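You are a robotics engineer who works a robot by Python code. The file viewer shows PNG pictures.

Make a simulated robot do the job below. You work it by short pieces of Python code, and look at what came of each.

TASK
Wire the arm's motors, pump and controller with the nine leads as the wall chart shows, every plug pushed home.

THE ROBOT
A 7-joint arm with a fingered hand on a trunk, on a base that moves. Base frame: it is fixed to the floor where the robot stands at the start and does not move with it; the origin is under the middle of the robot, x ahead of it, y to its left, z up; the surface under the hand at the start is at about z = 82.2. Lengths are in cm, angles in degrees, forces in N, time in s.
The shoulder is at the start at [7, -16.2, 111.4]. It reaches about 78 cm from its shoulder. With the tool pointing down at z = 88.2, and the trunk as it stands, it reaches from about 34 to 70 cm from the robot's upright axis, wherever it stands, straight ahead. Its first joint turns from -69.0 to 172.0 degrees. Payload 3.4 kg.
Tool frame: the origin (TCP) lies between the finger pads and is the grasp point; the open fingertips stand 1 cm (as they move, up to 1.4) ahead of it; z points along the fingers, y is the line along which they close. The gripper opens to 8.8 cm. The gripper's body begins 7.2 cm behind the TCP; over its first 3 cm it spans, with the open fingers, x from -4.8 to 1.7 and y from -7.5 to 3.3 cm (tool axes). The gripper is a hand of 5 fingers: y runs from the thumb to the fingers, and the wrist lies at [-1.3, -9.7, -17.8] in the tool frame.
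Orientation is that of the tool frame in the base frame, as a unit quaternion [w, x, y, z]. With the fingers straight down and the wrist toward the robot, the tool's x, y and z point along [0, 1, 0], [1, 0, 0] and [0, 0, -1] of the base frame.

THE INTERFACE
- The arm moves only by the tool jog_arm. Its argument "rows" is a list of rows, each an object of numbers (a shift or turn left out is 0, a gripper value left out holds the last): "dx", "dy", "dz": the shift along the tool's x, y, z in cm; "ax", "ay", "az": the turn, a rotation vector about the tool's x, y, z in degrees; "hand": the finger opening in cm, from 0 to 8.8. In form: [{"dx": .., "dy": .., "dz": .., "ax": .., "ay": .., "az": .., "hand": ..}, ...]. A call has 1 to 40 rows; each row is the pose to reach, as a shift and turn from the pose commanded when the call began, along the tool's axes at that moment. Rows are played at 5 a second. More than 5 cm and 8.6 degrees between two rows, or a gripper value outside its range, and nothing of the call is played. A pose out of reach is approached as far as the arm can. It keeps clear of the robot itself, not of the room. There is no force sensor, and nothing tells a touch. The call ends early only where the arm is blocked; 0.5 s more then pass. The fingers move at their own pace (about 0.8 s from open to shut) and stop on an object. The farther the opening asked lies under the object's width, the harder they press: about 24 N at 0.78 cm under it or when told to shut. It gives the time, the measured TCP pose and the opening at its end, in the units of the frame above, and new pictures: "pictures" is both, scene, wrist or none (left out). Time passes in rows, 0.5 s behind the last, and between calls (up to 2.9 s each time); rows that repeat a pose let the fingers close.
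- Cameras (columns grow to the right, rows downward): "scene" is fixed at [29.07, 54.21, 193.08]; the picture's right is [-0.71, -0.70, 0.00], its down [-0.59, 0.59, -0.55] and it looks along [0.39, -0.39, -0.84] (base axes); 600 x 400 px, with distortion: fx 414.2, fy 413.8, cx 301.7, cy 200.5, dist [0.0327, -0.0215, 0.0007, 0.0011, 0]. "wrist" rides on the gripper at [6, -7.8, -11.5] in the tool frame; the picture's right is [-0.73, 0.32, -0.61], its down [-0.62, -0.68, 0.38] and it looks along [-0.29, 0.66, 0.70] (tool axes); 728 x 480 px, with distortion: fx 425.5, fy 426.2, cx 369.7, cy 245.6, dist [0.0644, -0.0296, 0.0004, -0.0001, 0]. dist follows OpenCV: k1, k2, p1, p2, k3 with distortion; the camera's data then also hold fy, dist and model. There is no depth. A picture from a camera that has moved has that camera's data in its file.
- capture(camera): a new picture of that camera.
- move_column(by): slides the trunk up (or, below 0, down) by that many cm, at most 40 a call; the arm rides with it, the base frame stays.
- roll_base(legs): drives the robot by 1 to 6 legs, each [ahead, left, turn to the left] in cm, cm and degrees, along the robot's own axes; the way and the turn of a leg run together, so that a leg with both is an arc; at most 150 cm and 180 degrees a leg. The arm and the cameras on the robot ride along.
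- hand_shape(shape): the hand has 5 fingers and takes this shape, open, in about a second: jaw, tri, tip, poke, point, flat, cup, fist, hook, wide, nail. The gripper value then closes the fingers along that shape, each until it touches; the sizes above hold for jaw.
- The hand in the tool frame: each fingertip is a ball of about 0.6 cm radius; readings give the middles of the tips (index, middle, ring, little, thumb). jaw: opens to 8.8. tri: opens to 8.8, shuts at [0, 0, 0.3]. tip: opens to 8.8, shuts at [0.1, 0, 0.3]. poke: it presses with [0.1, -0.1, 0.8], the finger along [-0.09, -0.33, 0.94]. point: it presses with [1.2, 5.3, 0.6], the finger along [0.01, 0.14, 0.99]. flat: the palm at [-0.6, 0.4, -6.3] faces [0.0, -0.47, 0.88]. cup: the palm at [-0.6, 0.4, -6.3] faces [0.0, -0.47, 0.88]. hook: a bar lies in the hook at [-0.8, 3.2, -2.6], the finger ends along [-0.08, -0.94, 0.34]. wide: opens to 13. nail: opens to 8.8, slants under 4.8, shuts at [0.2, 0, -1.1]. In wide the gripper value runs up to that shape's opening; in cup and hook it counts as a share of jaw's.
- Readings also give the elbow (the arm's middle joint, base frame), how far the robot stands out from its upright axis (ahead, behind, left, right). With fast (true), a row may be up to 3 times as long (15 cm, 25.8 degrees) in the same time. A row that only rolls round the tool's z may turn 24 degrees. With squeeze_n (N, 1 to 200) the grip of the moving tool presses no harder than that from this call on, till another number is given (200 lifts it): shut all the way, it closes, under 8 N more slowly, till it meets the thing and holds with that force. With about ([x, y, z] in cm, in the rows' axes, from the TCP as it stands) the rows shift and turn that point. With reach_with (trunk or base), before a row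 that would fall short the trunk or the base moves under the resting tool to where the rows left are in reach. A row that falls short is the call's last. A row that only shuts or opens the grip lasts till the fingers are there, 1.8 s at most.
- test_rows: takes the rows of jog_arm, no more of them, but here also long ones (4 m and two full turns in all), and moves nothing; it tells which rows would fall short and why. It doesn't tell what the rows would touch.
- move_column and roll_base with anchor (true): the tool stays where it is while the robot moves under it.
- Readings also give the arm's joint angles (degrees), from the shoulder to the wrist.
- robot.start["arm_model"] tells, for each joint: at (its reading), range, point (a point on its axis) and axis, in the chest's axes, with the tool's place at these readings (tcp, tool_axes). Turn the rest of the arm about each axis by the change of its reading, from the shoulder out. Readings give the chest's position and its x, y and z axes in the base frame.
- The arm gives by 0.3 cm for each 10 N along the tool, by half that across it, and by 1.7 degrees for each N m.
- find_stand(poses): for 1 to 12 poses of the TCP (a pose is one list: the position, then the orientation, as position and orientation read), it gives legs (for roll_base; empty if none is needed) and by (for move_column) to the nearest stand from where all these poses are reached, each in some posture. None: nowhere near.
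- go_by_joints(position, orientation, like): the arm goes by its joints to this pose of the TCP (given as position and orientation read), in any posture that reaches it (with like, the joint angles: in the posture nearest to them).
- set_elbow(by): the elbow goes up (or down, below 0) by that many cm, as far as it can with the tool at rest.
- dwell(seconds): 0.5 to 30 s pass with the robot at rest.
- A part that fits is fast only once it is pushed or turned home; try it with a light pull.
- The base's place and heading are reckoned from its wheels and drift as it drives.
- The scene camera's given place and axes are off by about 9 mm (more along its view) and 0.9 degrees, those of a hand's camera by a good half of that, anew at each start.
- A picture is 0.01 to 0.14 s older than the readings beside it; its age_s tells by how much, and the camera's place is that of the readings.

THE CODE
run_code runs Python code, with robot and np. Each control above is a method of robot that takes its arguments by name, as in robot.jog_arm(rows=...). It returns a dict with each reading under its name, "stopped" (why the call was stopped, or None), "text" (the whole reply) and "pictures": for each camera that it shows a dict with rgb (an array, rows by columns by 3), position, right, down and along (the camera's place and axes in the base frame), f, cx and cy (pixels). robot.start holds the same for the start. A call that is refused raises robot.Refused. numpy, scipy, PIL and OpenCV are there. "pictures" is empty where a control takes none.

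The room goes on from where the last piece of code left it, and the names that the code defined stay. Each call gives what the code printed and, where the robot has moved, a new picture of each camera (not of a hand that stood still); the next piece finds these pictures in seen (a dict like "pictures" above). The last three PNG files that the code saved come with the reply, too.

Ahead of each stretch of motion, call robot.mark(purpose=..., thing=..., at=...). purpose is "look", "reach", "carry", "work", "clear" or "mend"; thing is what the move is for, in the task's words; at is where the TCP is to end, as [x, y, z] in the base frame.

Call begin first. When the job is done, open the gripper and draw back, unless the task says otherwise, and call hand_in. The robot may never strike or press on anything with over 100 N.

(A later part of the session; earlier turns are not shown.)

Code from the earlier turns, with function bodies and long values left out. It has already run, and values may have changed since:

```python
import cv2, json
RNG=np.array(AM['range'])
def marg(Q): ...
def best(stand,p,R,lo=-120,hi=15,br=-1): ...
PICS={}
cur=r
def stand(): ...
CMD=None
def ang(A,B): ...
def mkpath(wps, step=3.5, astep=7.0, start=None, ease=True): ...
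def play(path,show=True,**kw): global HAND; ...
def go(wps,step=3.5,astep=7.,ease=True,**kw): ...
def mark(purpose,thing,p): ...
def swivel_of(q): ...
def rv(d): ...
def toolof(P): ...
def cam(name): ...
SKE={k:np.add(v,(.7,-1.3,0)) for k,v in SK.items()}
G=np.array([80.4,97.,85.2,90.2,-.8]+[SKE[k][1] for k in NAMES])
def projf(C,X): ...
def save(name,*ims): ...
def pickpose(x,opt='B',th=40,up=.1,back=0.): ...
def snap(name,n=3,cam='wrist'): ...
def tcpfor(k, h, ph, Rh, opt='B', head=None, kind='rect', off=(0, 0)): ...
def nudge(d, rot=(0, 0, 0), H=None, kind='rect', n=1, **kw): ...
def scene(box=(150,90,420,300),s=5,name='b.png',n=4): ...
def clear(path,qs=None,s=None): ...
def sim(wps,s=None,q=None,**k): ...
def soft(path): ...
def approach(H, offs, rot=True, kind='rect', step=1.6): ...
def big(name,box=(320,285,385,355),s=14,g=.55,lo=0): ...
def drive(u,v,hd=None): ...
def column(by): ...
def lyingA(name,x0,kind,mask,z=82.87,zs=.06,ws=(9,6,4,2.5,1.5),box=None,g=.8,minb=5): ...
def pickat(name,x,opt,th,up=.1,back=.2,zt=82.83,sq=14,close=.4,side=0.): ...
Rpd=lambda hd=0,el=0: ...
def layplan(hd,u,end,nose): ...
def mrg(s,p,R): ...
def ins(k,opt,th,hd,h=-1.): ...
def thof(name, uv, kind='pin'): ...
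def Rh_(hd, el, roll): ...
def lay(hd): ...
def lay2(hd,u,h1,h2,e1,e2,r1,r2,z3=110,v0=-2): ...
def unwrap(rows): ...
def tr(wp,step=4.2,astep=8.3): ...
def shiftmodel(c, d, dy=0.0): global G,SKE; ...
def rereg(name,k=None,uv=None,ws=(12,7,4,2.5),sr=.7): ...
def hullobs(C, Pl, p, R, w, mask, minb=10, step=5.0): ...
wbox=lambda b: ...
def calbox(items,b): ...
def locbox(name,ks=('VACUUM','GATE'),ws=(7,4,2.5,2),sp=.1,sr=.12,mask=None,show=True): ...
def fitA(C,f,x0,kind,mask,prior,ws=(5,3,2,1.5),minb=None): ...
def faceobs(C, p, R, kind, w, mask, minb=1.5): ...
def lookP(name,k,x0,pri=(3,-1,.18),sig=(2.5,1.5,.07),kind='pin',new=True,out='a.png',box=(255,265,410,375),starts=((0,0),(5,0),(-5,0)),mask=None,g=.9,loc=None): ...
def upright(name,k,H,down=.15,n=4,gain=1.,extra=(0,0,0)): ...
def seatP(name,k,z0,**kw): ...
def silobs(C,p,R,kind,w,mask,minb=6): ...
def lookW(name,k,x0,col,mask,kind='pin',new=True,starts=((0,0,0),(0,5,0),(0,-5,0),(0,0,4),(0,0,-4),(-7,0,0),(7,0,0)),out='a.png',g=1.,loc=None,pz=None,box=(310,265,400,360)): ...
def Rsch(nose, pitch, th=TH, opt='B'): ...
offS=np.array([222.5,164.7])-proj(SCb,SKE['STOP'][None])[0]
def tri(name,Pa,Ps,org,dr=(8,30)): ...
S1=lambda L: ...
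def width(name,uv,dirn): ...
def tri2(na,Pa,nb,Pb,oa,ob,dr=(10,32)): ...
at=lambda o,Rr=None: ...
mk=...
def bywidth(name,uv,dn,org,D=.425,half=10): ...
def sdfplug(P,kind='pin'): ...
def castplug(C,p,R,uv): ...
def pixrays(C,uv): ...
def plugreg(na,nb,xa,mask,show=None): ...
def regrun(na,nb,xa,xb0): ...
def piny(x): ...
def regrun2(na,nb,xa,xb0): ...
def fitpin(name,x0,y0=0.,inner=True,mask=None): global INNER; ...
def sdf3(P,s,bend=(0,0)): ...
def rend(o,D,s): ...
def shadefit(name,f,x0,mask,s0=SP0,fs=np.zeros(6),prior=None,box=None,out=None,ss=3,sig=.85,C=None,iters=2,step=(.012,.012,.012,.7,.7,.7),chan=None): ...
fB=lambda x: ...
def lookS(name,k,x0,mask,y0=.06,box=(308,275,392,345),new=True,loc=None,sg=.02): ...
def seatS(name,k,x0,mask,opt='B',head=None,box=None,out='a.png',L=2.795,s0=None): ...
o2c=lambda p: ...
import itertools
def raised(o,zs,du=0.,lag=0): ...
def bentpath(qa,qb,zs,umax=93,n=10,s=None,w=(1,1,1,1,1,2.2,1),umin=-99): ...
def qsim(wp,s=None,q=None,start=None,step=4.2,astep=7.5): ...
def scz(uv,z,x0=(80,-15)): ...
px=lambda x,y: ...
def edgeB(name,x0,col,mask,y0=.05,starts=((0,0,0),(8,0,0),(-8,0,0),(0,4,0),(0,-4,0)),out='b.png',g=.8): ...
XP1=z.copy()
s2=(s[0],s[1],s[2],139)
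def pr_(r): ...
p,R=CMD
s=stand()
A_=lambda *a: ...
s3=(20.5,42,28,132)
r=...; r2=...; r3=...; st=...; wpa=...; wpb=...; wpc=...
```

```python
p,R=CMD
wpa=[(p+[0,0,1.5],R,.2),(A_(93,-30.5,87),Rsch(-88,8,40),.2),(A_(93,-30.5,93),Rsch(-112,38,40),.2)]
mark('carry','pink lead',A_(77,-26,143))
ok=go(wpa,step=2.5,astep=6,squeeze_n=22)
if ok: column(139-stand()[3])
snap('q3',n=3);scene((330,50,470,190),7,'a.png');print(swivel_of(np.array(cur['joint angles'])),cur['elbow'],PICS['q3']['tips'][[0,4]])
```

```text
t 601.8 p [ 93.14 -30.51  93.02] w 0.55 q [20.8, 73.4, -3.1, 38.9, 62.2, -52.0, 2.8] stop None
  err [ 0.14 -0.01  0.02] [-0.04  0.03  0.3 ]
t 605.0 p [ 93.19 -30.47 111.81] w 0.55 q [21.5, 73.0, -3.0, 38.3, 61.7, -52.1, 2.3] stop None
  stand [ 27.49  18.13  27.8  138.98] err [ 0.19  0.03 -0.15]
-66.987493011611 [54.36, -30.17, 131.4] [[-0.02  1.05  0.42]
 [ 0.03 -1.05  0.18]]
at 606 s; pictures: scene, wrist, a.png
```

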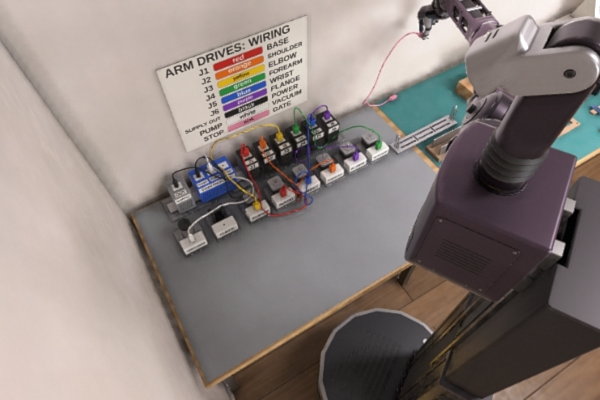

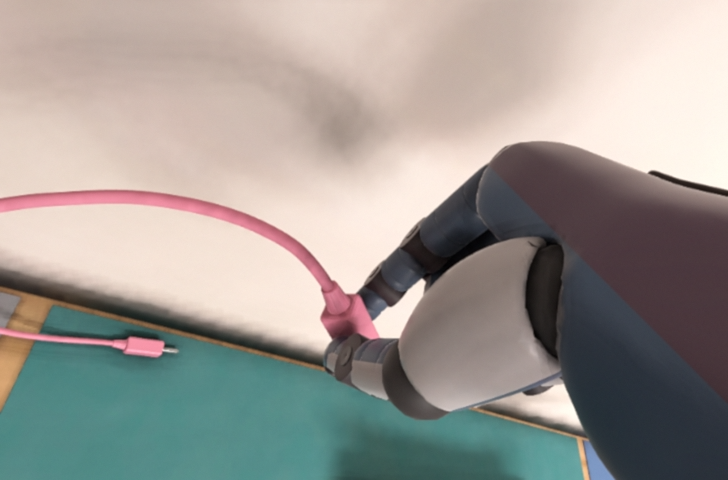

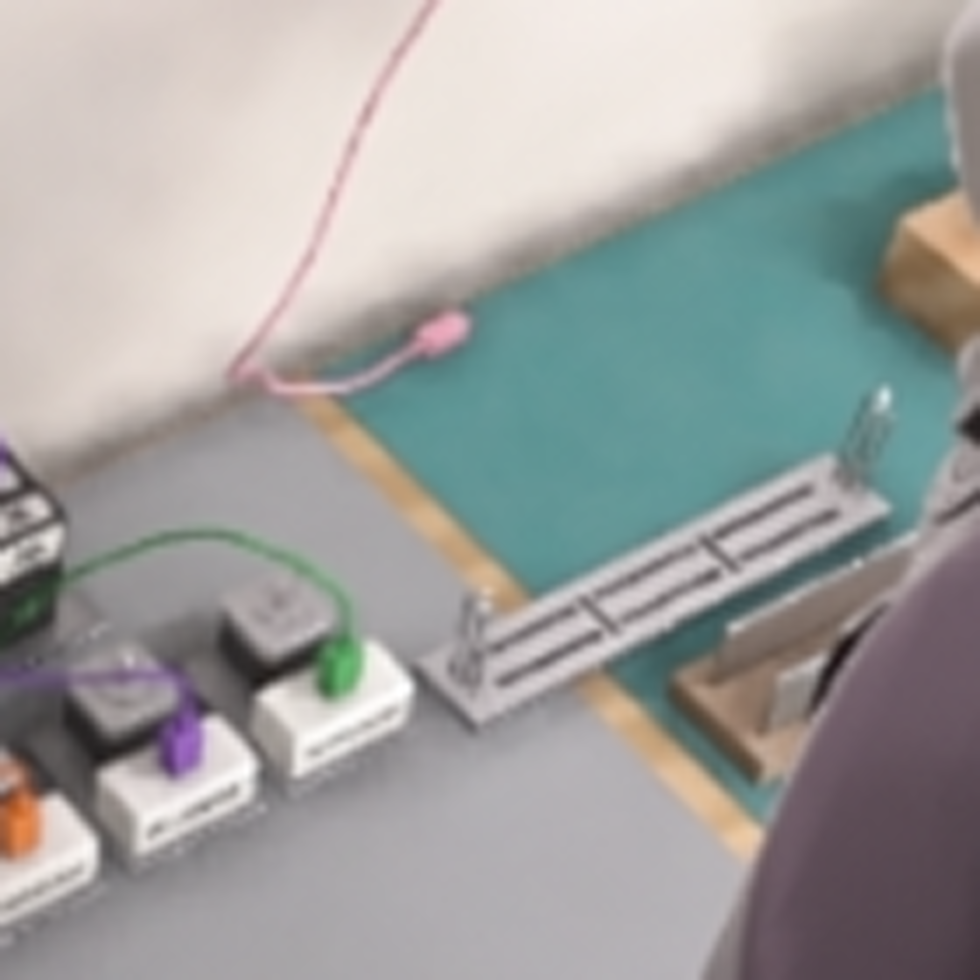

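```python
s2=stand()
for sw0 in(None,-50,-40):
  qs=None if sw0 is None else best(s2,*CMD,lo=sw0,hi=sw0)[1]
  for N1,N2,pa,dp in((-150,-150,90,0),(-140,-145,80,0),(-135,-145,70,5),(-150,-160,75,5)):
    wpb=[(A_(93,-29.5,120),Rsch(N1,pa,40)),(A_(92,-28.5,131),Rsch(N1,105+dp,40)),(A_(89,-28,143),Rsch((N1+N2)/2,122+dp,40)),(A_(78,-26,143),Rsch(N2,126+dp,40))]
    r2=qsim(wpb,q=qs,step=3.5,astep=7);print(sw0,N1,N2,pa,dp,round(r2['m']),round(r2['sw']),round(r2['jump']),r2['q'].round())
```

```text
None -150 -150 90 0 0 1 9 [ -1.  48.  92. 109.  58. -81.  67.]
None -140 -145 80 0 0 0 11 [ -3.  49.  94. 105.  64. -81.  64.]
None -135 -145 70 5 0 6 12 [  3.  47.  93. 105.  63. -81.  63.]
None -150 -160 75 5 0 10 11 [ 12.  42.  87. 117.  43. -81.  69.]
-50 -150 -150 90 0 0 1 9 [ -1.  48.  92. 109.  58. -81.  67.]
-50 -140 -145 80 0 0 0 8 [ -3.  49.  94. 105.  64. -81.  64.]
-50 -135 -145 70 5 0 6 7 [  3.  47.  93. 105.  63. -81.  63.]
-50 -150 -160 75 5 0 10 9 [ 12.  42.  87. 117.  43. -81.  69.]
-40 -150 -150 90 0 0 1 9 [ -1.  48.  92. 109.  58. -81.  67.]
-40 -140 -145 80 0 0 0 8 [ -3.  49.  94. 105.  64. -81.  64.]
-40 -135 -145 70 5 0 6 7 [  3.  47.  93. 105.  63. -81.  63.]
-40 -150 -160 75 5 0 10 9 [ 12.  42.  87. 117.  43. -81.  69.]
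at 606 s; pictures: none, as the robot has not moved
```

```python
wpb=[(A_(92.5,-29.5,120),Rsch(-143,82,40)),(A_(91.5,-28.5,131),Rsch(-145,105,40)),(A_(89,-28,143),Rsch(-146,122,40))]
t=tr(wpb,3,6.5);print(t)
if t[1].startswith('every'):
    ok=go(wpb,step=3,astep=6.5)
    snap('q4',n=3);scene((340,0,490,170),6,'a.png');print(swivel_of(np.array(cur['joint angles'])),PICS['q4']['tips'][[0,4]])
```

```text
(18, 'every row is in reach')
t 611.5 p [ 88.92 -27.97 142.7 ] w 0.54 q [-17.3, 61.6, 79.2, 83.2, 67.8, -55.3, 65.6] stop None
  err [-0.08  0.03 -0.3 ] [ 0.12 -0.23  0.29]
-26.898946613104624 [[-0.02  1.05  0.42]
 [ 0.03 -1.05  0.18]]
at 613 s; pictures: scene, wrist, a.png
```

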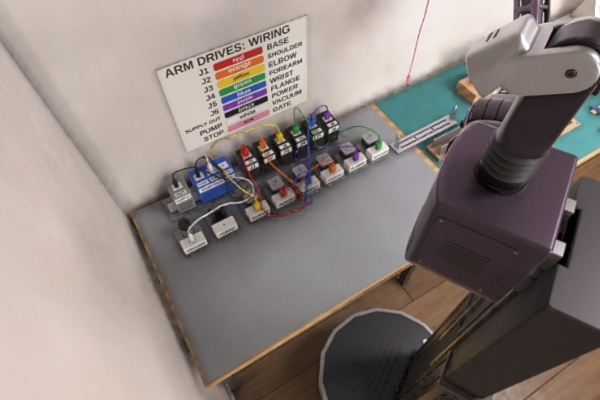

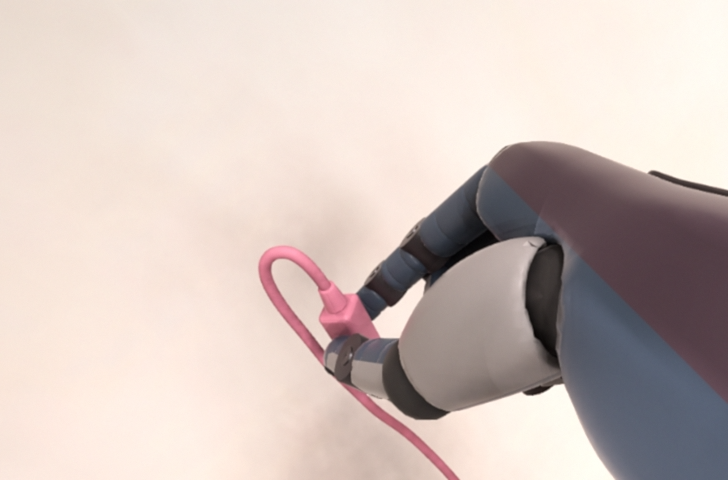

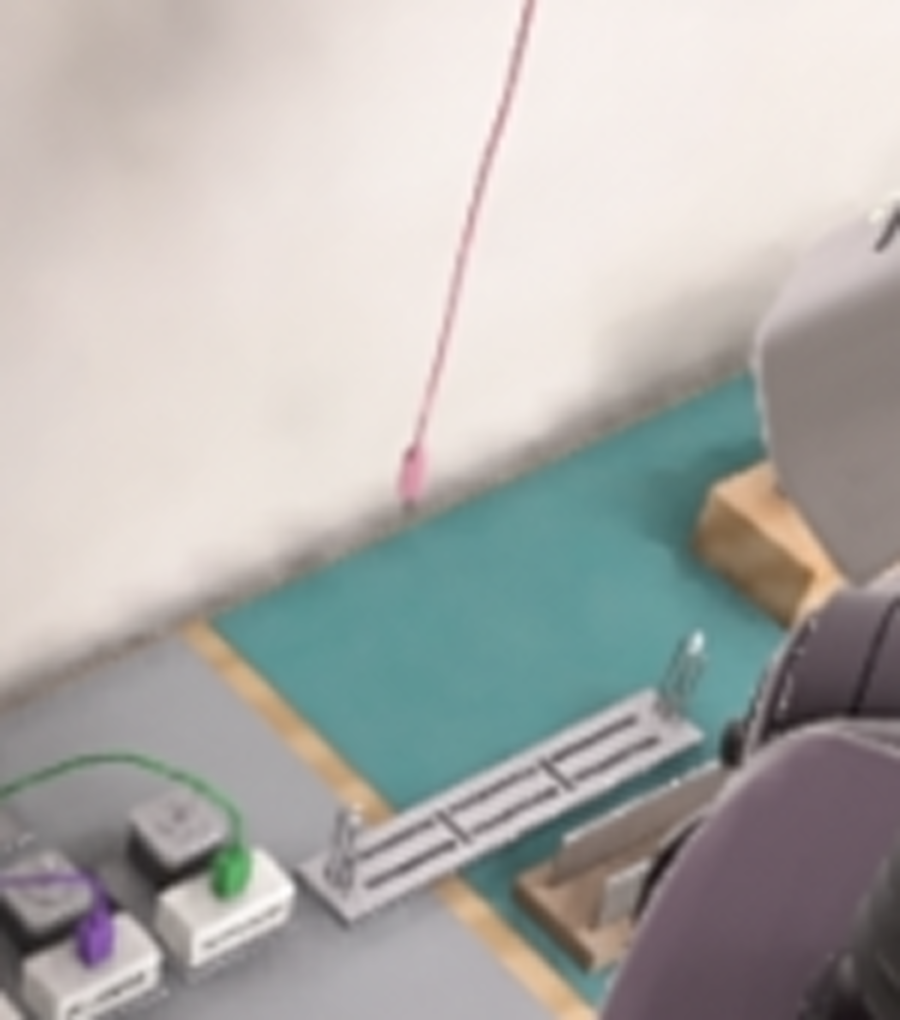

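```python
for z_ in(90,93,96,99): print(scz(np.array([407.6,83.7])-np.array([-1,2.]),z_),scz(np.array([407.6,83.7]),z_))
print(offS)
XP1=edgeB('q4',XP1+[0,0,0,0,-8,0],'pink',mk)
for w in([(A_(78,-26,143),Rsch(-143,126,40))],[(A_(76,-24,142),Rsch(-140,126,40))]):
    r2=qsim(w,step=2.5,astep=6);pr_(r2);print(tr(w))
```

```text
[ 95.86 -31.8   90.  ] [ 95.23 -30.84  90.  ]
[ 93.49 -29.12  93.  ] [ 92.88 -28.19  93.  ]
[ 91.13 -26.44  96.  ] [ 90.54 -25.54  96.  ]
[ 88.76 -23.76  99.  ] [ 88.19 -22.89  99.  ]
[-2.85  6.12]
[([-0.15, -0.06, -0.17, 0.3, -2.66, 7.98], (116, 0.359)), ([-0.14, -0.06, -0.17, 0.63, -2.73, 7.94], (115, 0.371)), ([-0.15, -0.06, -0.17, 0.37, -2.69, 7.97], (116, 0.378))]
{'n': np.int64(6), 'err': np.float64(0.0), 'm': np.float64(0.0), 'jump': np.float64(5.5), 'q': array([ -4.4,  49.5,  94.7, 102.7,  66.6, -81. ,  62.6]), 'sw': np.float64(-0.8)}
(3, 'every row is in reach')
{'n': np.int64(7), 'err': np.float64(0.0), 'm': np.float64(0.0), 'jump': np.float64(5.6), 'q': array([ -9.2,  45.9,  97.3, 107.4,  72.3, -81. ,  64.1]), 'sw': np.float64(-3.9)}
(4, 'every row is in reach')
at 615 s; pictures: scene, wrist, b.png
```

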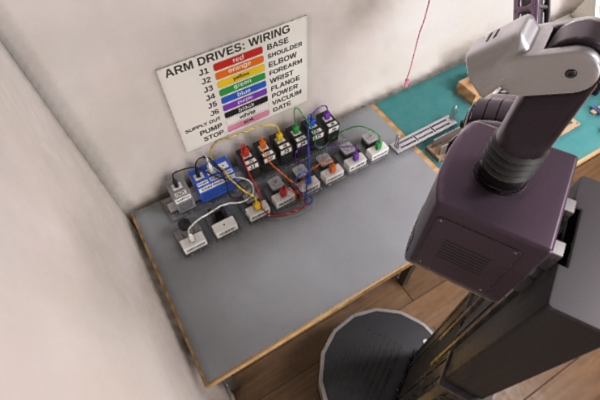

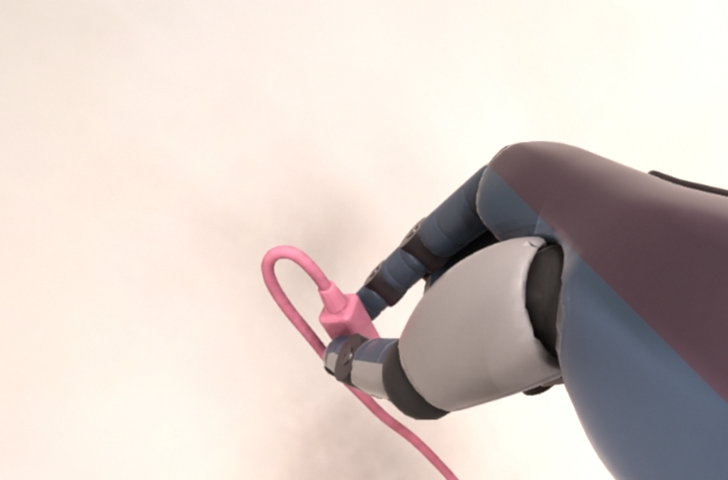

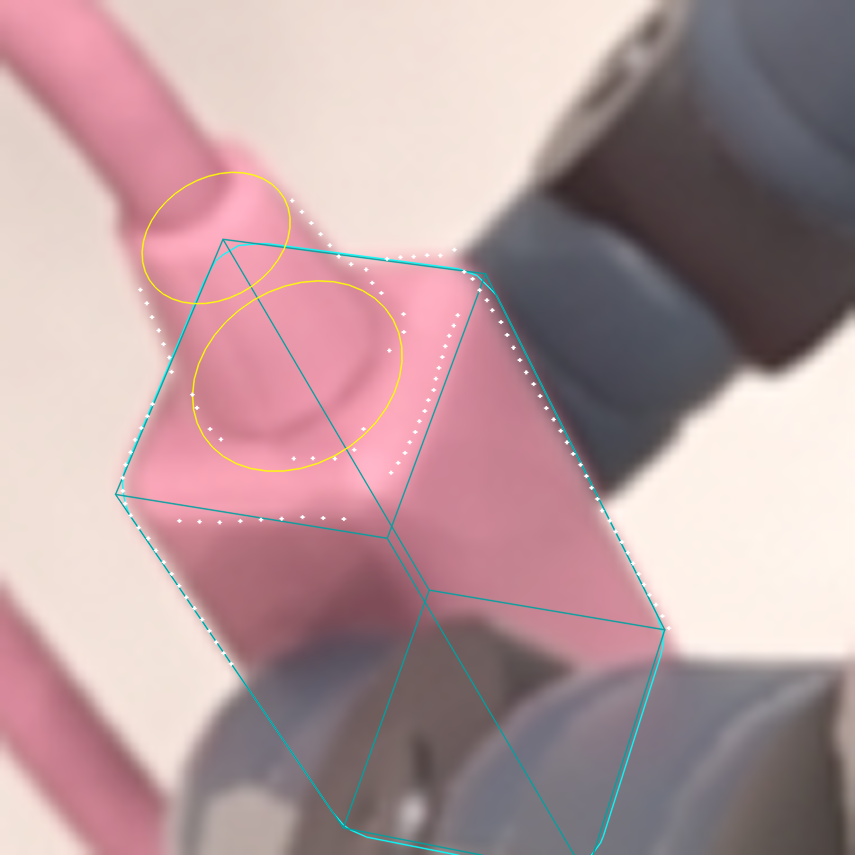

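```python
mark('carry','pink lead',A_(70,-2,143))
ok=go([(A_(77.5,-26,143),Rsch(-142,126,40))],step=2,astep=6)
if ok: drive(20.5,42);CURST=6
snap('q5',n=2);scene((280,0,480,230),4,'a.png');print(swivel_of(np.array(cur['joint angles'])))
```

```text
t 616.9 p [ 77.43 -26.03 142.89] w 0.66 q [-25.7, 47.8, 98.1, 103.0, 77.3, -66.8, 67.2] stop None
  err [-0.07 -0.03 -0.11] [-0.16 -0.02 -0.01]
t 619.5 p [ 69.85  -1.97 142.86] w 0.73 q [-25.6, 47.9, 98.2, 102.8, 77.5, -66.9, 67.0] stop None
  stand [ 20.03  42.34  27.4  138.97] err [ 0.08  0.16 -0.14]
-19.494891156383186
at 621 s; pictures: scene, wrist, a.png
```

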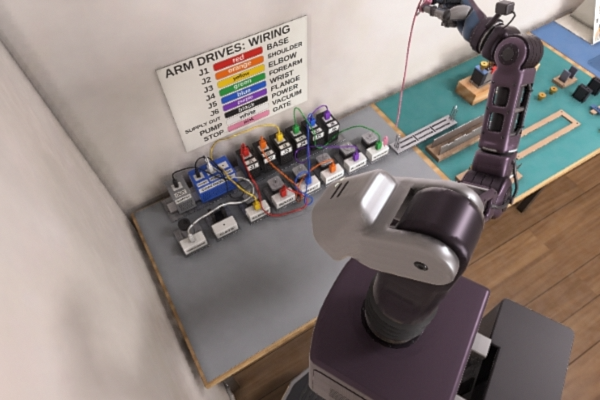

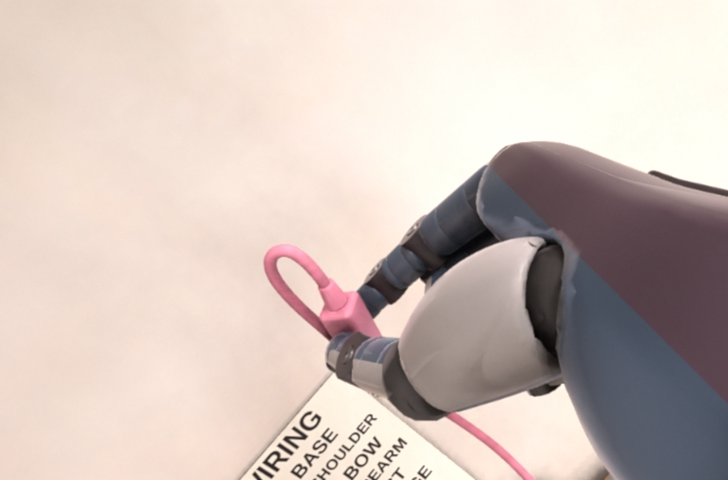

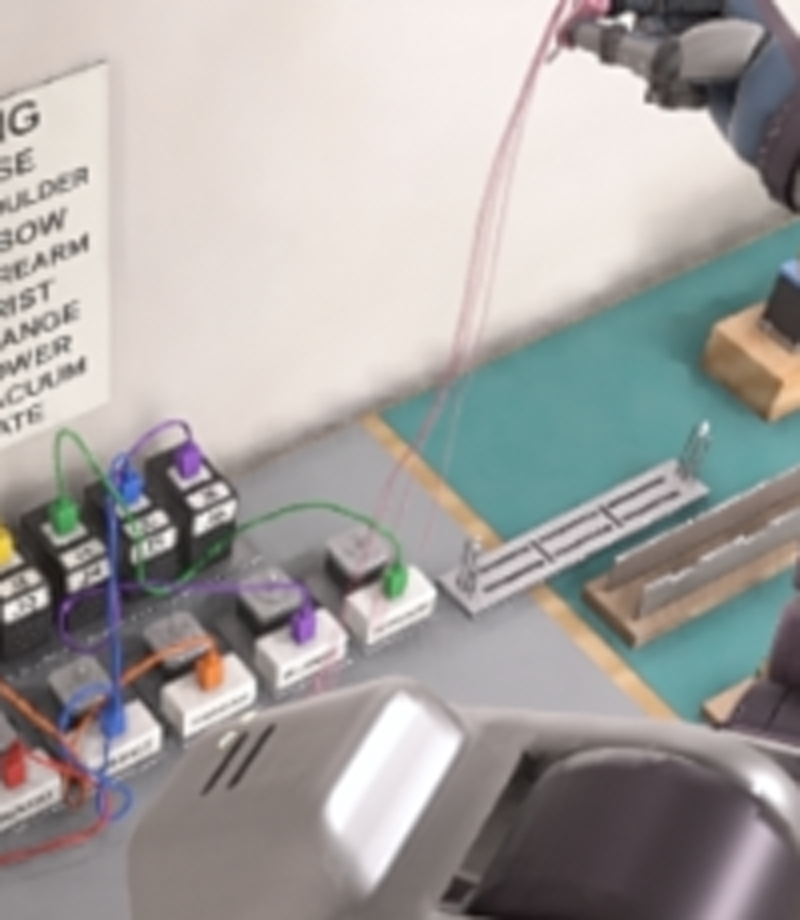

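```python
s=stand();s3=(s[0],s[1],s[2],132)
for pos in((69,5),(69,12),(66,10)):
    print(pos,[int(best(s3,*pickpose(np.r_[pos,82.85,N],'B',40,.1,.3),lo=-90,hi=0)[0]) for N in(-140,-120,-100,-80,-60)])
print('GATE',[[int(round(best(s3,*ins('GATE','B',th,hd,-1),lo=-100,hi=0)[0])) for th in(28,34,40)] for hd in(10,20,30,35)],'STOP',[[int(best(s3,*ins('STOP','B',th,hd,h),lo=-100,hi=0)[0]) for th,h in((30,-1.4),(40,-1.4),(36,3))] for hd in(10,20,30)])
HD=25;Rh1=fB(np.array([0,0,0,0,-11,0.]));pG,RG=tcpfor('GATE',3.,Rh1[0],Rh1[1],'B',HD,'pin',off=(-1,-1));RG=rv(5*np.array([-np.sin(np.radians(HD)),np.cos(np.radians(HD)),0]))@RG;print(pG,RG[:,2],ang(RG,Rsch(-155,96,40)))
st=(CMD[0]-[0,0,7],CMD[1])
wpc=[(A_(68.5,5,130.5),Rsch(-136,120,40)),(A_(68,15,119),Rsch(-128,112,40)),(A_(68.5,27,107),Rsch(-126,104,40)),(A_(71,39,97.5),Rsch(-140,99,40)),(pG,RG)]
r3=qsim(wpc,s=s3,start=st,step=3,astep=7);pr_(r3);clear(r3['path'],r3['o'],s3)
for a,b in zip(r3['path'][::3],r3['o'][::3]): print(a[0].round(),b[0].round(),round(swivel_of(b[0])),round(marg(b[0])))
```

```text
(69, 5) [9, 24, 32, 43, 41]
(69, 12) [0, 14, 27, 36, 40]
(66, 10) [2, 17, 27, 38, 37]
GATE [[3, 12, 9], [12, 21, 20], [21, 28, 26], [25, 31, 29]] STOP [[-99, -99, 27], [17, 31, 32], [34, 40, 38]]
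[80.67 47.11 91.58] [ 0.75  0.35 -0.56] 5.169950118523379e-15
{'n': np.int64(27), 'err': np.float64(0.0), 'm': np.float64(0.0), 'jump': np.float64(12.4), 'q': array([ 13.3, -21.9,  24.8,  83.3, -67.6, -33.5, 116.7]), 'sw': np.float64(35.4)}
clear: {}
[ 69.  -0. 135.] [-22.  46.  96. 106.  76. -70.  67.] -17 11
[ 69.   5. 131.] [-12.  39.  92. 115.  73. -80.  64.] -11 1
[ 68.  10. 125.] [-10.  30.  87. 123.  72. -81.  59.] -11 0
[ 68.  15. 119.] [ -8.  18.  80. 128.  68. -81.  51.] -11 0
[ 68.  22. 112.] [ -6.   4.  70. 133.  58. -77.  42.] -8 4
[ 69.  28. 106.] [ -6. -10.  57. 134.  43. -67.  34.] 1 10
[ 70.  36. 100.] [ -8. -23.  41. 128.  19. -47.  39.] 20 0
[72. 41. 96.] [ -7. -23.  25. 116. -17. -34.  70.] 29 0
[77. 45. 93.] [  4. -23.  23.  98. -49. -32.  99.] 34 0
at 621 s; pictures: none, as the robot has not moved
```

```python
mark('carry','pink lead plug to GATE',pG)
column(132-stand()[3])
wpc[-1]=(pG+[-.5,-.5,1],RG)
t=tr(wpc,3,7);print(t)
if t[1].startswith('every'):
    ok=play(soft(mkpath(wpc,3,7)))
    snap('q6',n=6);scene((150,130,380,290),5,'a.png');print(swivel_of(np.array(cur['joint angles'])))
```

```text
t 622.1 p [ 69.83  -1.81 135.99] w 0.72 q [-25.6, 47.7, 98.0, 102.9, 77.5, -66.8, 67.0] stop None
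  stand [ 19.94  42.59  27.4  132.03] err [ 0.06  0.32 -0.07]
(27, 'every row is in reach')
t 629.4 p [80.08 46.79 92.28] w 0.73 q [7.4, -3.9, 0.0, 87.6, -55.6, -53.6, 128.8] stop None
  err [-0.08  0.18 -0.3 ] [-0.12 -0.17  0.13]
5.1717990749089315
at 630 s; pictures: scene, wrist, a.png
```

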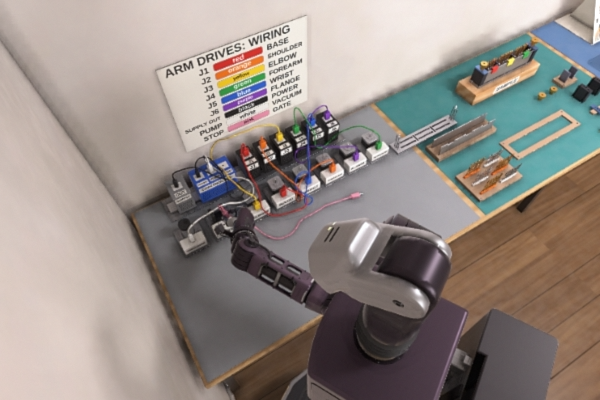

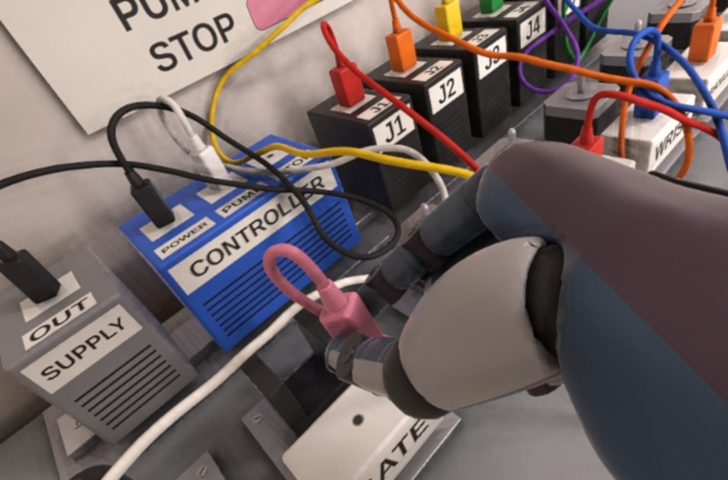

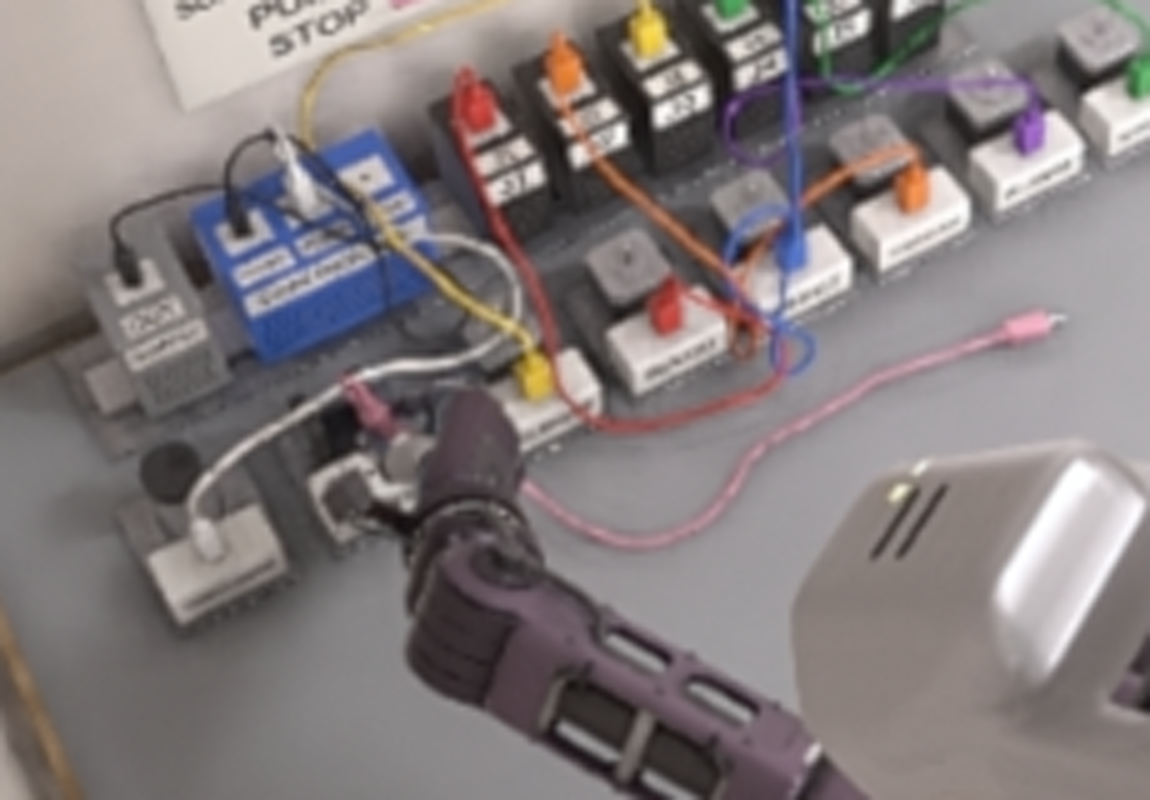

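```python
print(rereg('q6','GATE',(357.3,420.3)))
d=locbox('q6',sp=.7,sr=[.15,.15,.8]);shiftmodel(toolof(PICS['q6'])[0],-d[:2],-d[5]);PICS['q6'].pop('d');PICS['q6'].pop('fit');d=locbox('q6');print(SKE['GATE'],SKE['STOP'],G[4])
def holeview(name,k,s=8,hw=(60,45),r=.22):
    C=cam(name);c=projf(C,SKE[k])[0].round().astype(int);box=(max(0,c[0]-hw[0]),max(0,c[1]-hw[1]),min(728,c[0]+hw[0]),min(480,c[1]+hw[1]));o=big(name,box=box,s=s,g=1.)
    a=np.linspace(0,2*np.pi,30)
    for uv in projf(C,SKE[k]+r*np.stack([np.cos(a),np.sin(a),0*a],1)): cv2.circle(o,tuple(((uv-box[:2]+.5)*s).round().astype(int)),1,(255,255,0),-1)
    return o
save('c.png',holeview('q6','GATE'))
INNER=False;xe=edgeB('q6',np.array([0,-.06,-.12,-3,-14,1.]),'pink',mk);H=lookS('q6','GATE',xe,mk,new=False,box=(305,268,392,345))
```

```text
hole [-0.02 -0.2   0.  ]
  q6 313 med 0.17 [-0.02  0.02 -0.03  0.06 -0.05  0.32] +- [0.02 0.01 0.03]
[-0.02  0.02 -0.03  0.06 -0.05  0.32]
  q6 32 312 med 0.18 [-0.01  0.02 -0.04  0.04 -0.08  0.31] +- [0.01 0.01 0.02 0.03 0.08 0.03]
  q6 32 312 med 0.18 [-0.   -0.   -0.04  0.05 -0.06  0.  ] +- [0.01 0.01 0.02 0.02 0.07 0.03]
[81.87 47.97 85.66] [97.41 39.48 91.25] -1.8220196826891195
[([0.01, -0.05, -0.07, -4.61, -13.74, -1.14], (91, 0.263)), ([0.01, -0.05, -0.07, -4.57, -13.71, -1.11], (91, 0.268)), ([0.01, -0.05, -0.07, -4.52, -13.73, -1.13], (91, 0.271))]
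q6 [  0.06  -0.03  -0.06  -5.26 -16.13  -2.32] 0.306 pinch [-0.04  0.03  0.01] load [-0.07  0.32  0.01]
  tip-socket [-2.02 -1.16  3.71] tilt [-2.47  9.85  5.51]
at 630 s; pictures: c.png, b.png, a.png
```

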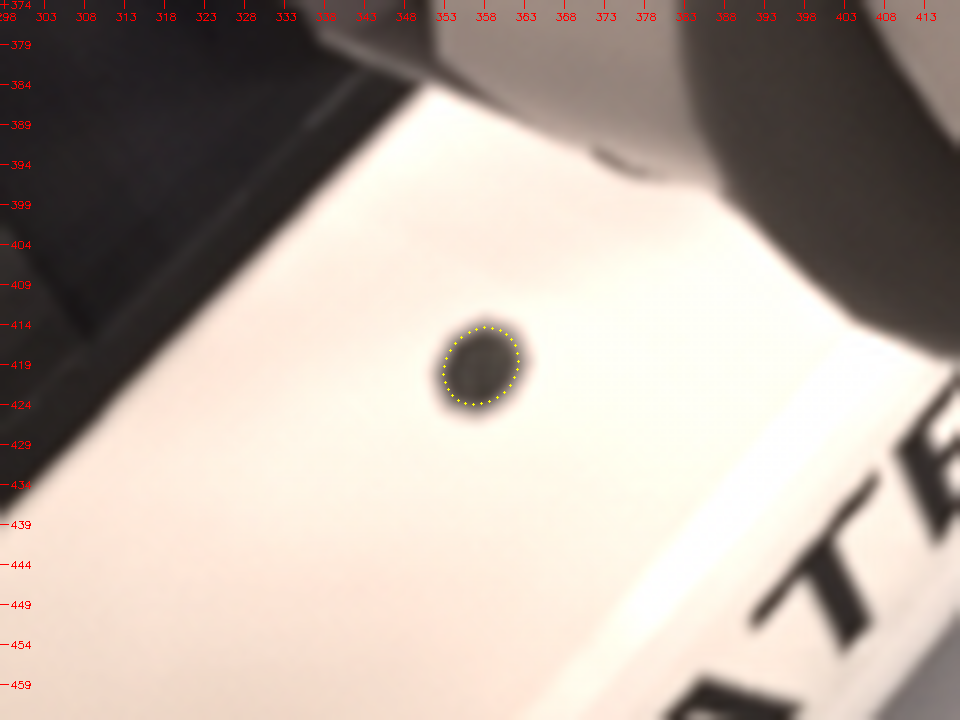

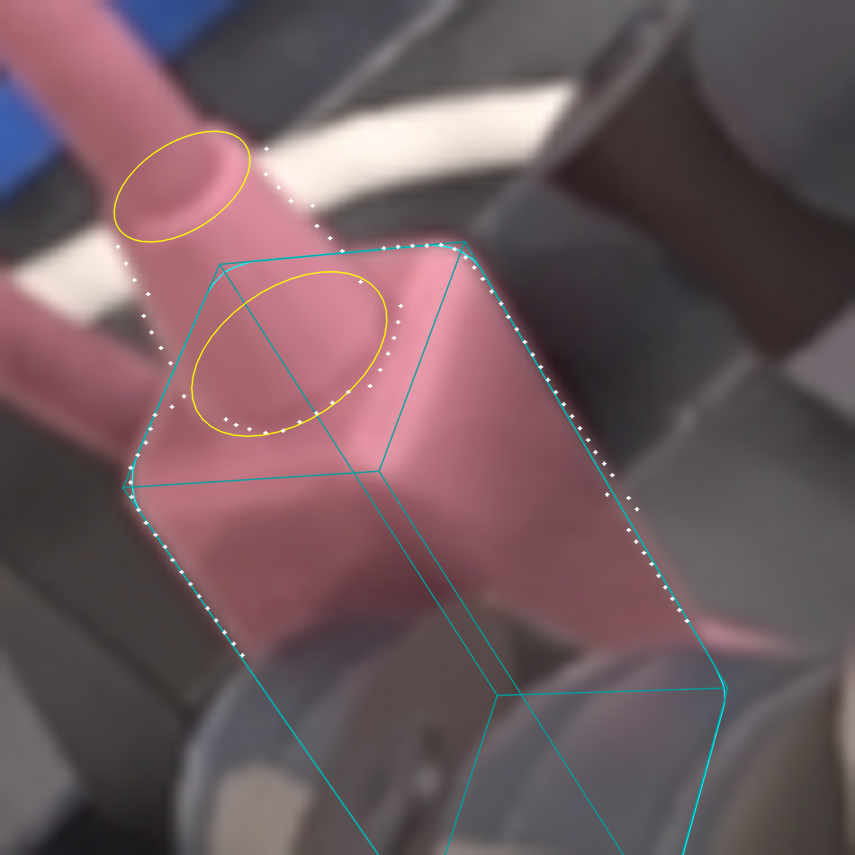

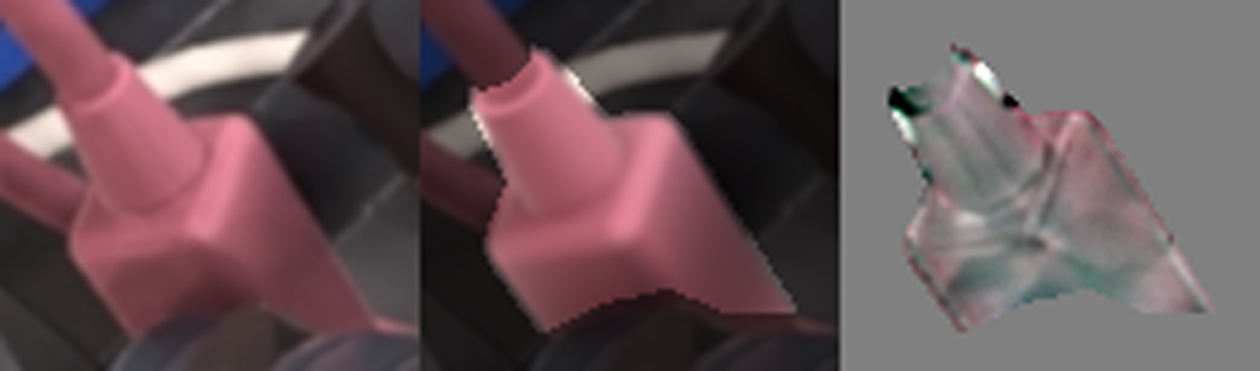

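```python
FREE=PICS['q6']['fit'][0]-CMD[0]
H2=H[:4]+(H[4]*[1,.9,0],)
p,R=CMD;R2=rv(-H2[4])@R;tp=H[1]+H[2][:,0]*2.795;t0=p+R@tp-H[3];wq=[(t0+np.array(o,float)-R2@tp,R2) for o in[(-.3,-.2,1.3),(0,0,-1.6)]];oo=sim(wq);print(tr(wq))
mark('carry','pink lead plug to GATE',t0+[0,0,.5]-R2@tp)
r=approach(H2,[(-.4,-.25,1.4),(0,0,.5)],kind='pin',step=1.4)
snap('q7',n=8);locbox('q7');xr=regrun2('q6','q7',H[0],H[0]);H=lookS('q7','GATE',xr,mk,new=False,box=(305,268,392,345))
```

```text
sim: 3 rows worst 0.0 0.0 min margin 6.2 max step 15.0 end [ 12.   4. -12.  65. -71. -50. 166.] -9
clear: {'table': (2.4, 'lit', 2), 'boxes': (-0.1, 'lit', 2), 'motors': (1.9, 'idx', 2)}
(3, 'every row is in reach')
t 631.0 p [81.59 47.79 89.18] w 0.74 q [10.4, 0.2, -6.0, 71.0, -71.3, -47.6, 157.7] stop None
  err [-0.14  0.15 -0.19] [-0.18  0.13  0.5 ]
  q7 34 177 med 0.16 [-0.01 -0.02  0.02  0.04 -0.09 -0.  ] +- [0.01 0.01 0.02 0.02 0.07 0.03]
q6 q7 [  0.14  -0.04  -0.12  -6.32 -15.65   0.47] cost 0.04266312554670321 [-0.1   0.04  0.09]
q7 [  0.14  -0.04  -0.1   -6.61 -16.78   0.3 ] 0.231 pinch [-0.11  0.03  0.07] load [-0.04 -0.09  0.05]
  tip-socket [ 0.03 -0.2   0.48] tilt [-3.28  0.54  6.84]
at 631 s; pictures: scene, wrist, a.png
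```

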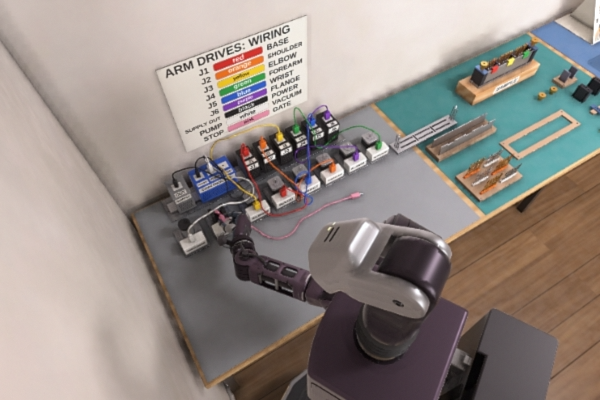

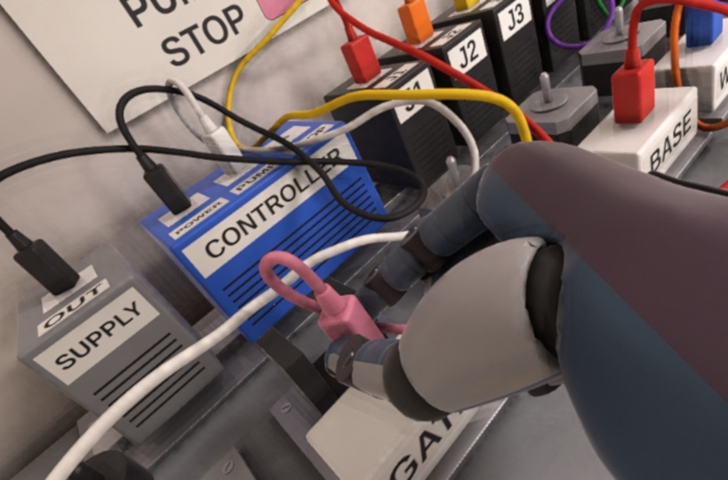

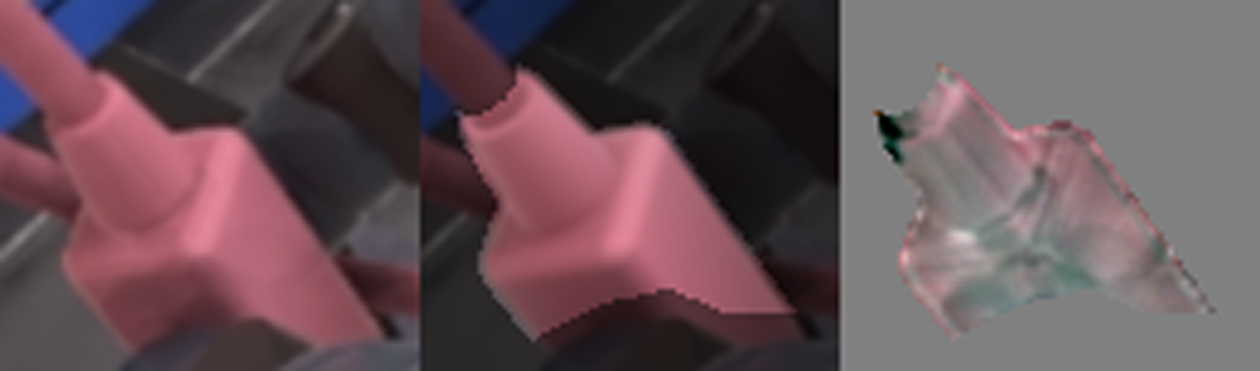

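```python
mark('work','pink lead plug into GATE',CMD[0]-[0,0,1.9])
r=nudge([-.03,.2,-.3],rot=(2.5,0,0),H=H,kind='pin',n=2)
snap('q8',n=8);locbox('q8');xr=regrun2('q7','q8',H[0],H[0]);H=lookS('q8','GATE',xr,mk,new=False,box=(305,268,392,345),y0=.04)
```

```text
t 632.3 p [81.55 48.01 88.79] w 0.67 q [10.5, 0.2, -5.7, 70.2, -71.1, -46.4, 160.2] stop None
  err [-0.16  0.3  -0.28] [-0.07  0.07  0.31]
  q8 34 167 med 0.17 [ 0.04 -0.11 -0.03  0.01 -0.11  0.06] +- [0.01 0.01 0.02 0.02 0.07 0.03]
q7 q8 [  0.19  -0.04  -0.15  -7.79 -16.75   4.06] cost 0.01935114662782837 [-0.14  0.04  0.13]
q8 [  0.19  -0.05  -0.14  -6.61 -16.93   3.98] 0.267 pinch [-0.14  0.05  0.13] load [ 0.04 -0.08  0.01]
  tip-socket [ 0.21 -0.11  0.12] tilt [-4.15 -1.13  6.26]
at 633 s; pictures: scene, wrist, a.png
```

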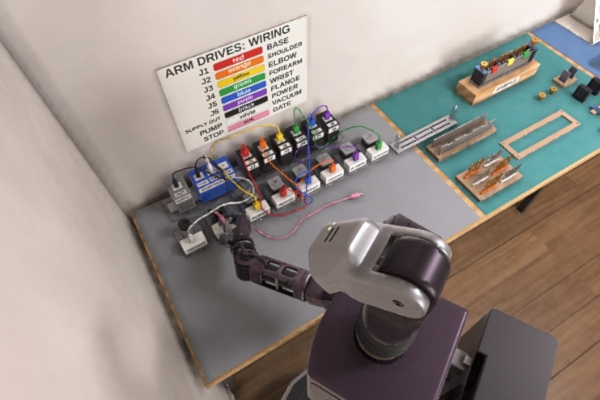

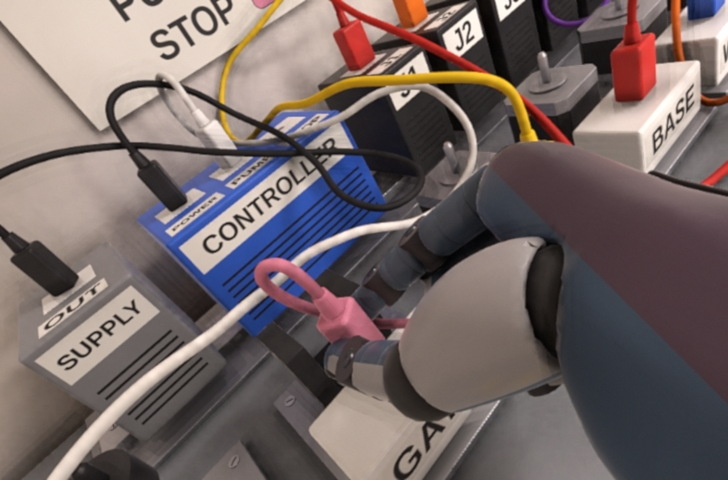

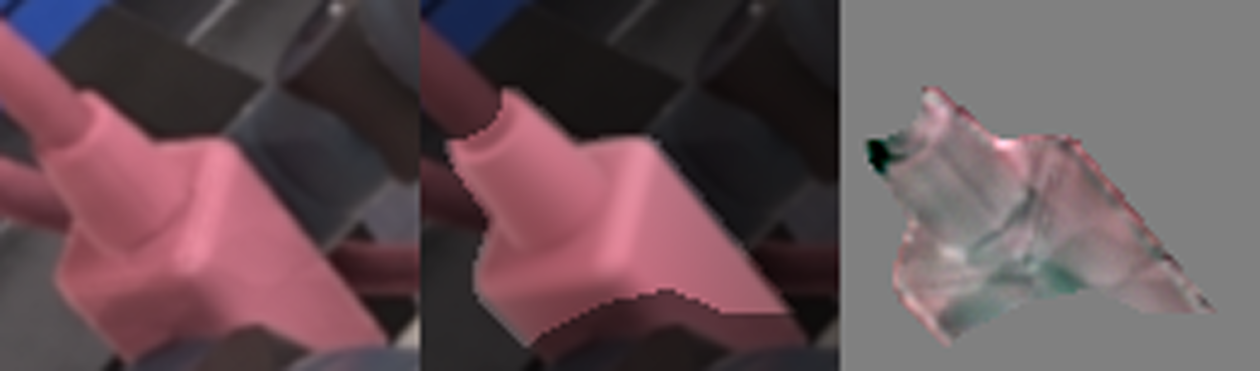

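```python
for n in('q5','q6','q7','q8'): print(n,PICS[n]['tips'][[0,4]].ravel(),PICS[n]['tips'][1:4].ravel())
bx=(240,230,440,400)
save('a.png',np.vstack([np.hstack([big('q5',bx,3,.8),big('q6',bx,3,.6)]),np.hstack([big('q7',bx,3,.6),big('q8',bx,3,.6)])]))
scene((195,185,295,265),10,'b.png',n=8)
```

```text
q5 [ 0.18  1.1   0.34  0.05 -0.91  0.19] [-0.7  -0.22 -4.95 -2.19 -0.43 -5.49 -3.05 -0.55 -5.94]
q6 [ 0.14  0.98  0.35  0.   -0.96  0.17] [-0.7  -0.22 -4.95 -2.19 -0.43 -5.49 -3.05 -0.55 -5.94]
q7 [ 0.14  0.98  0.35  0.1  -0.92  0.16] [-0.7  -0.22 -4.95 -2.19 -0.43 -5.49 -3.05 -0.55 -5.94]
q8 [ 0.13  0.94  0.41  0.01 -1.14  0.22] [-0.7  -0.22 -4.95 -2.19 -0.43 -5.49 -3.05 -0.55 -5.94]
at 633 s; pictures: a.png, b.png
```

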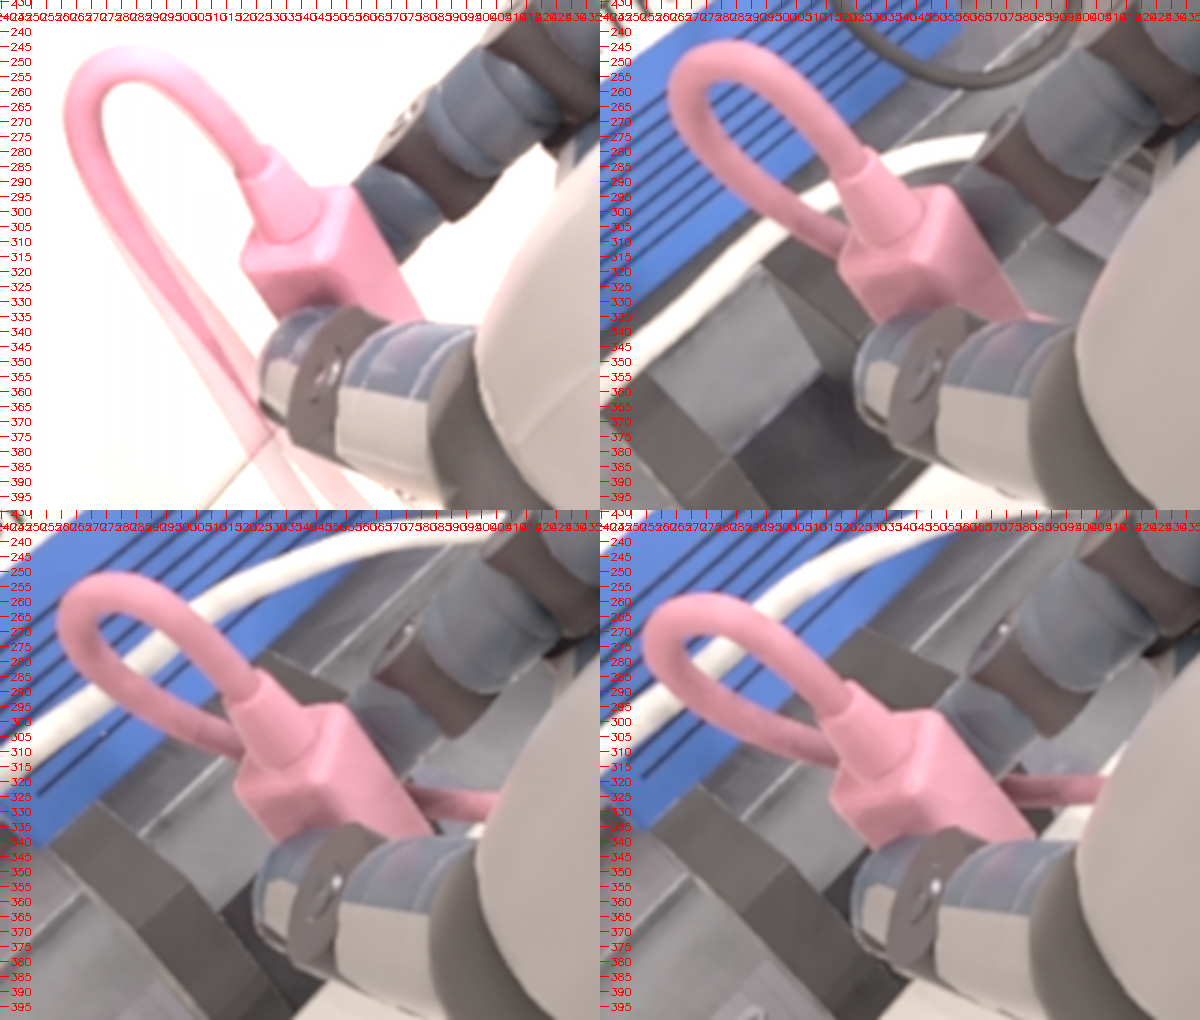

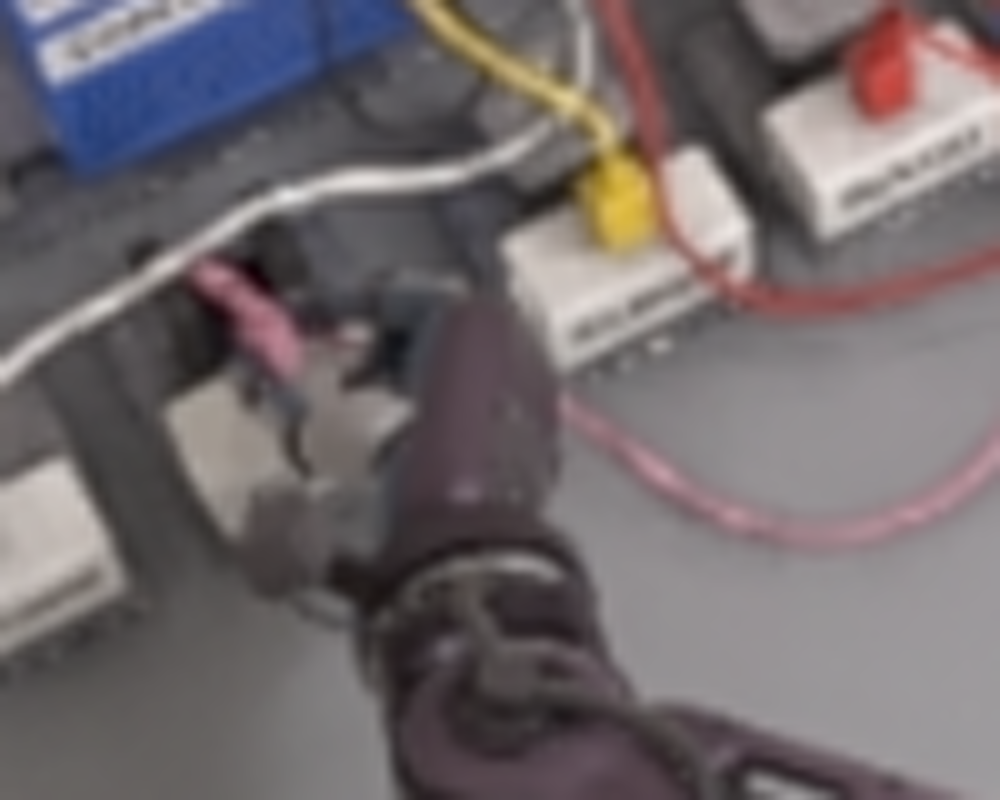

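```python
snap('q9',n=8);locbox('q9');xr=regrun2('q8','q9',H[0],H[0]);H=lookS('q9','GATE',xr,mk,new=False,box=(305,268,392,345),y0=.04);print(robot.capture(camera='wrist').keys())
```

```text
q9 34 166 med 0.17 [ 0.04 -0.11 -0.03  0.01 -0.11  0.06] +- [0.01 0.01 0.02 0.02 0.07 0.03]
q8 q9 [  0.19  -0.05  -0.14  -6.59 -16.94   3.99] cost 0.00041364025447583255 [-0.14  0.05  0.13]
q9 [  0.19  -0.05  -0.14  -6.37 -16.88   4.05] 0.269 pinch [-0.14  0.05  0.13] load [ 0.04 -0.08  0.01]
  tip-socket [ 0.21 -0.11  0.12] tilt [-4.16 -1.19  6.02]
dict_keys(['stopped', 'text', 'taken', 'pictures'])
at 633 s; pictures: a.png
```

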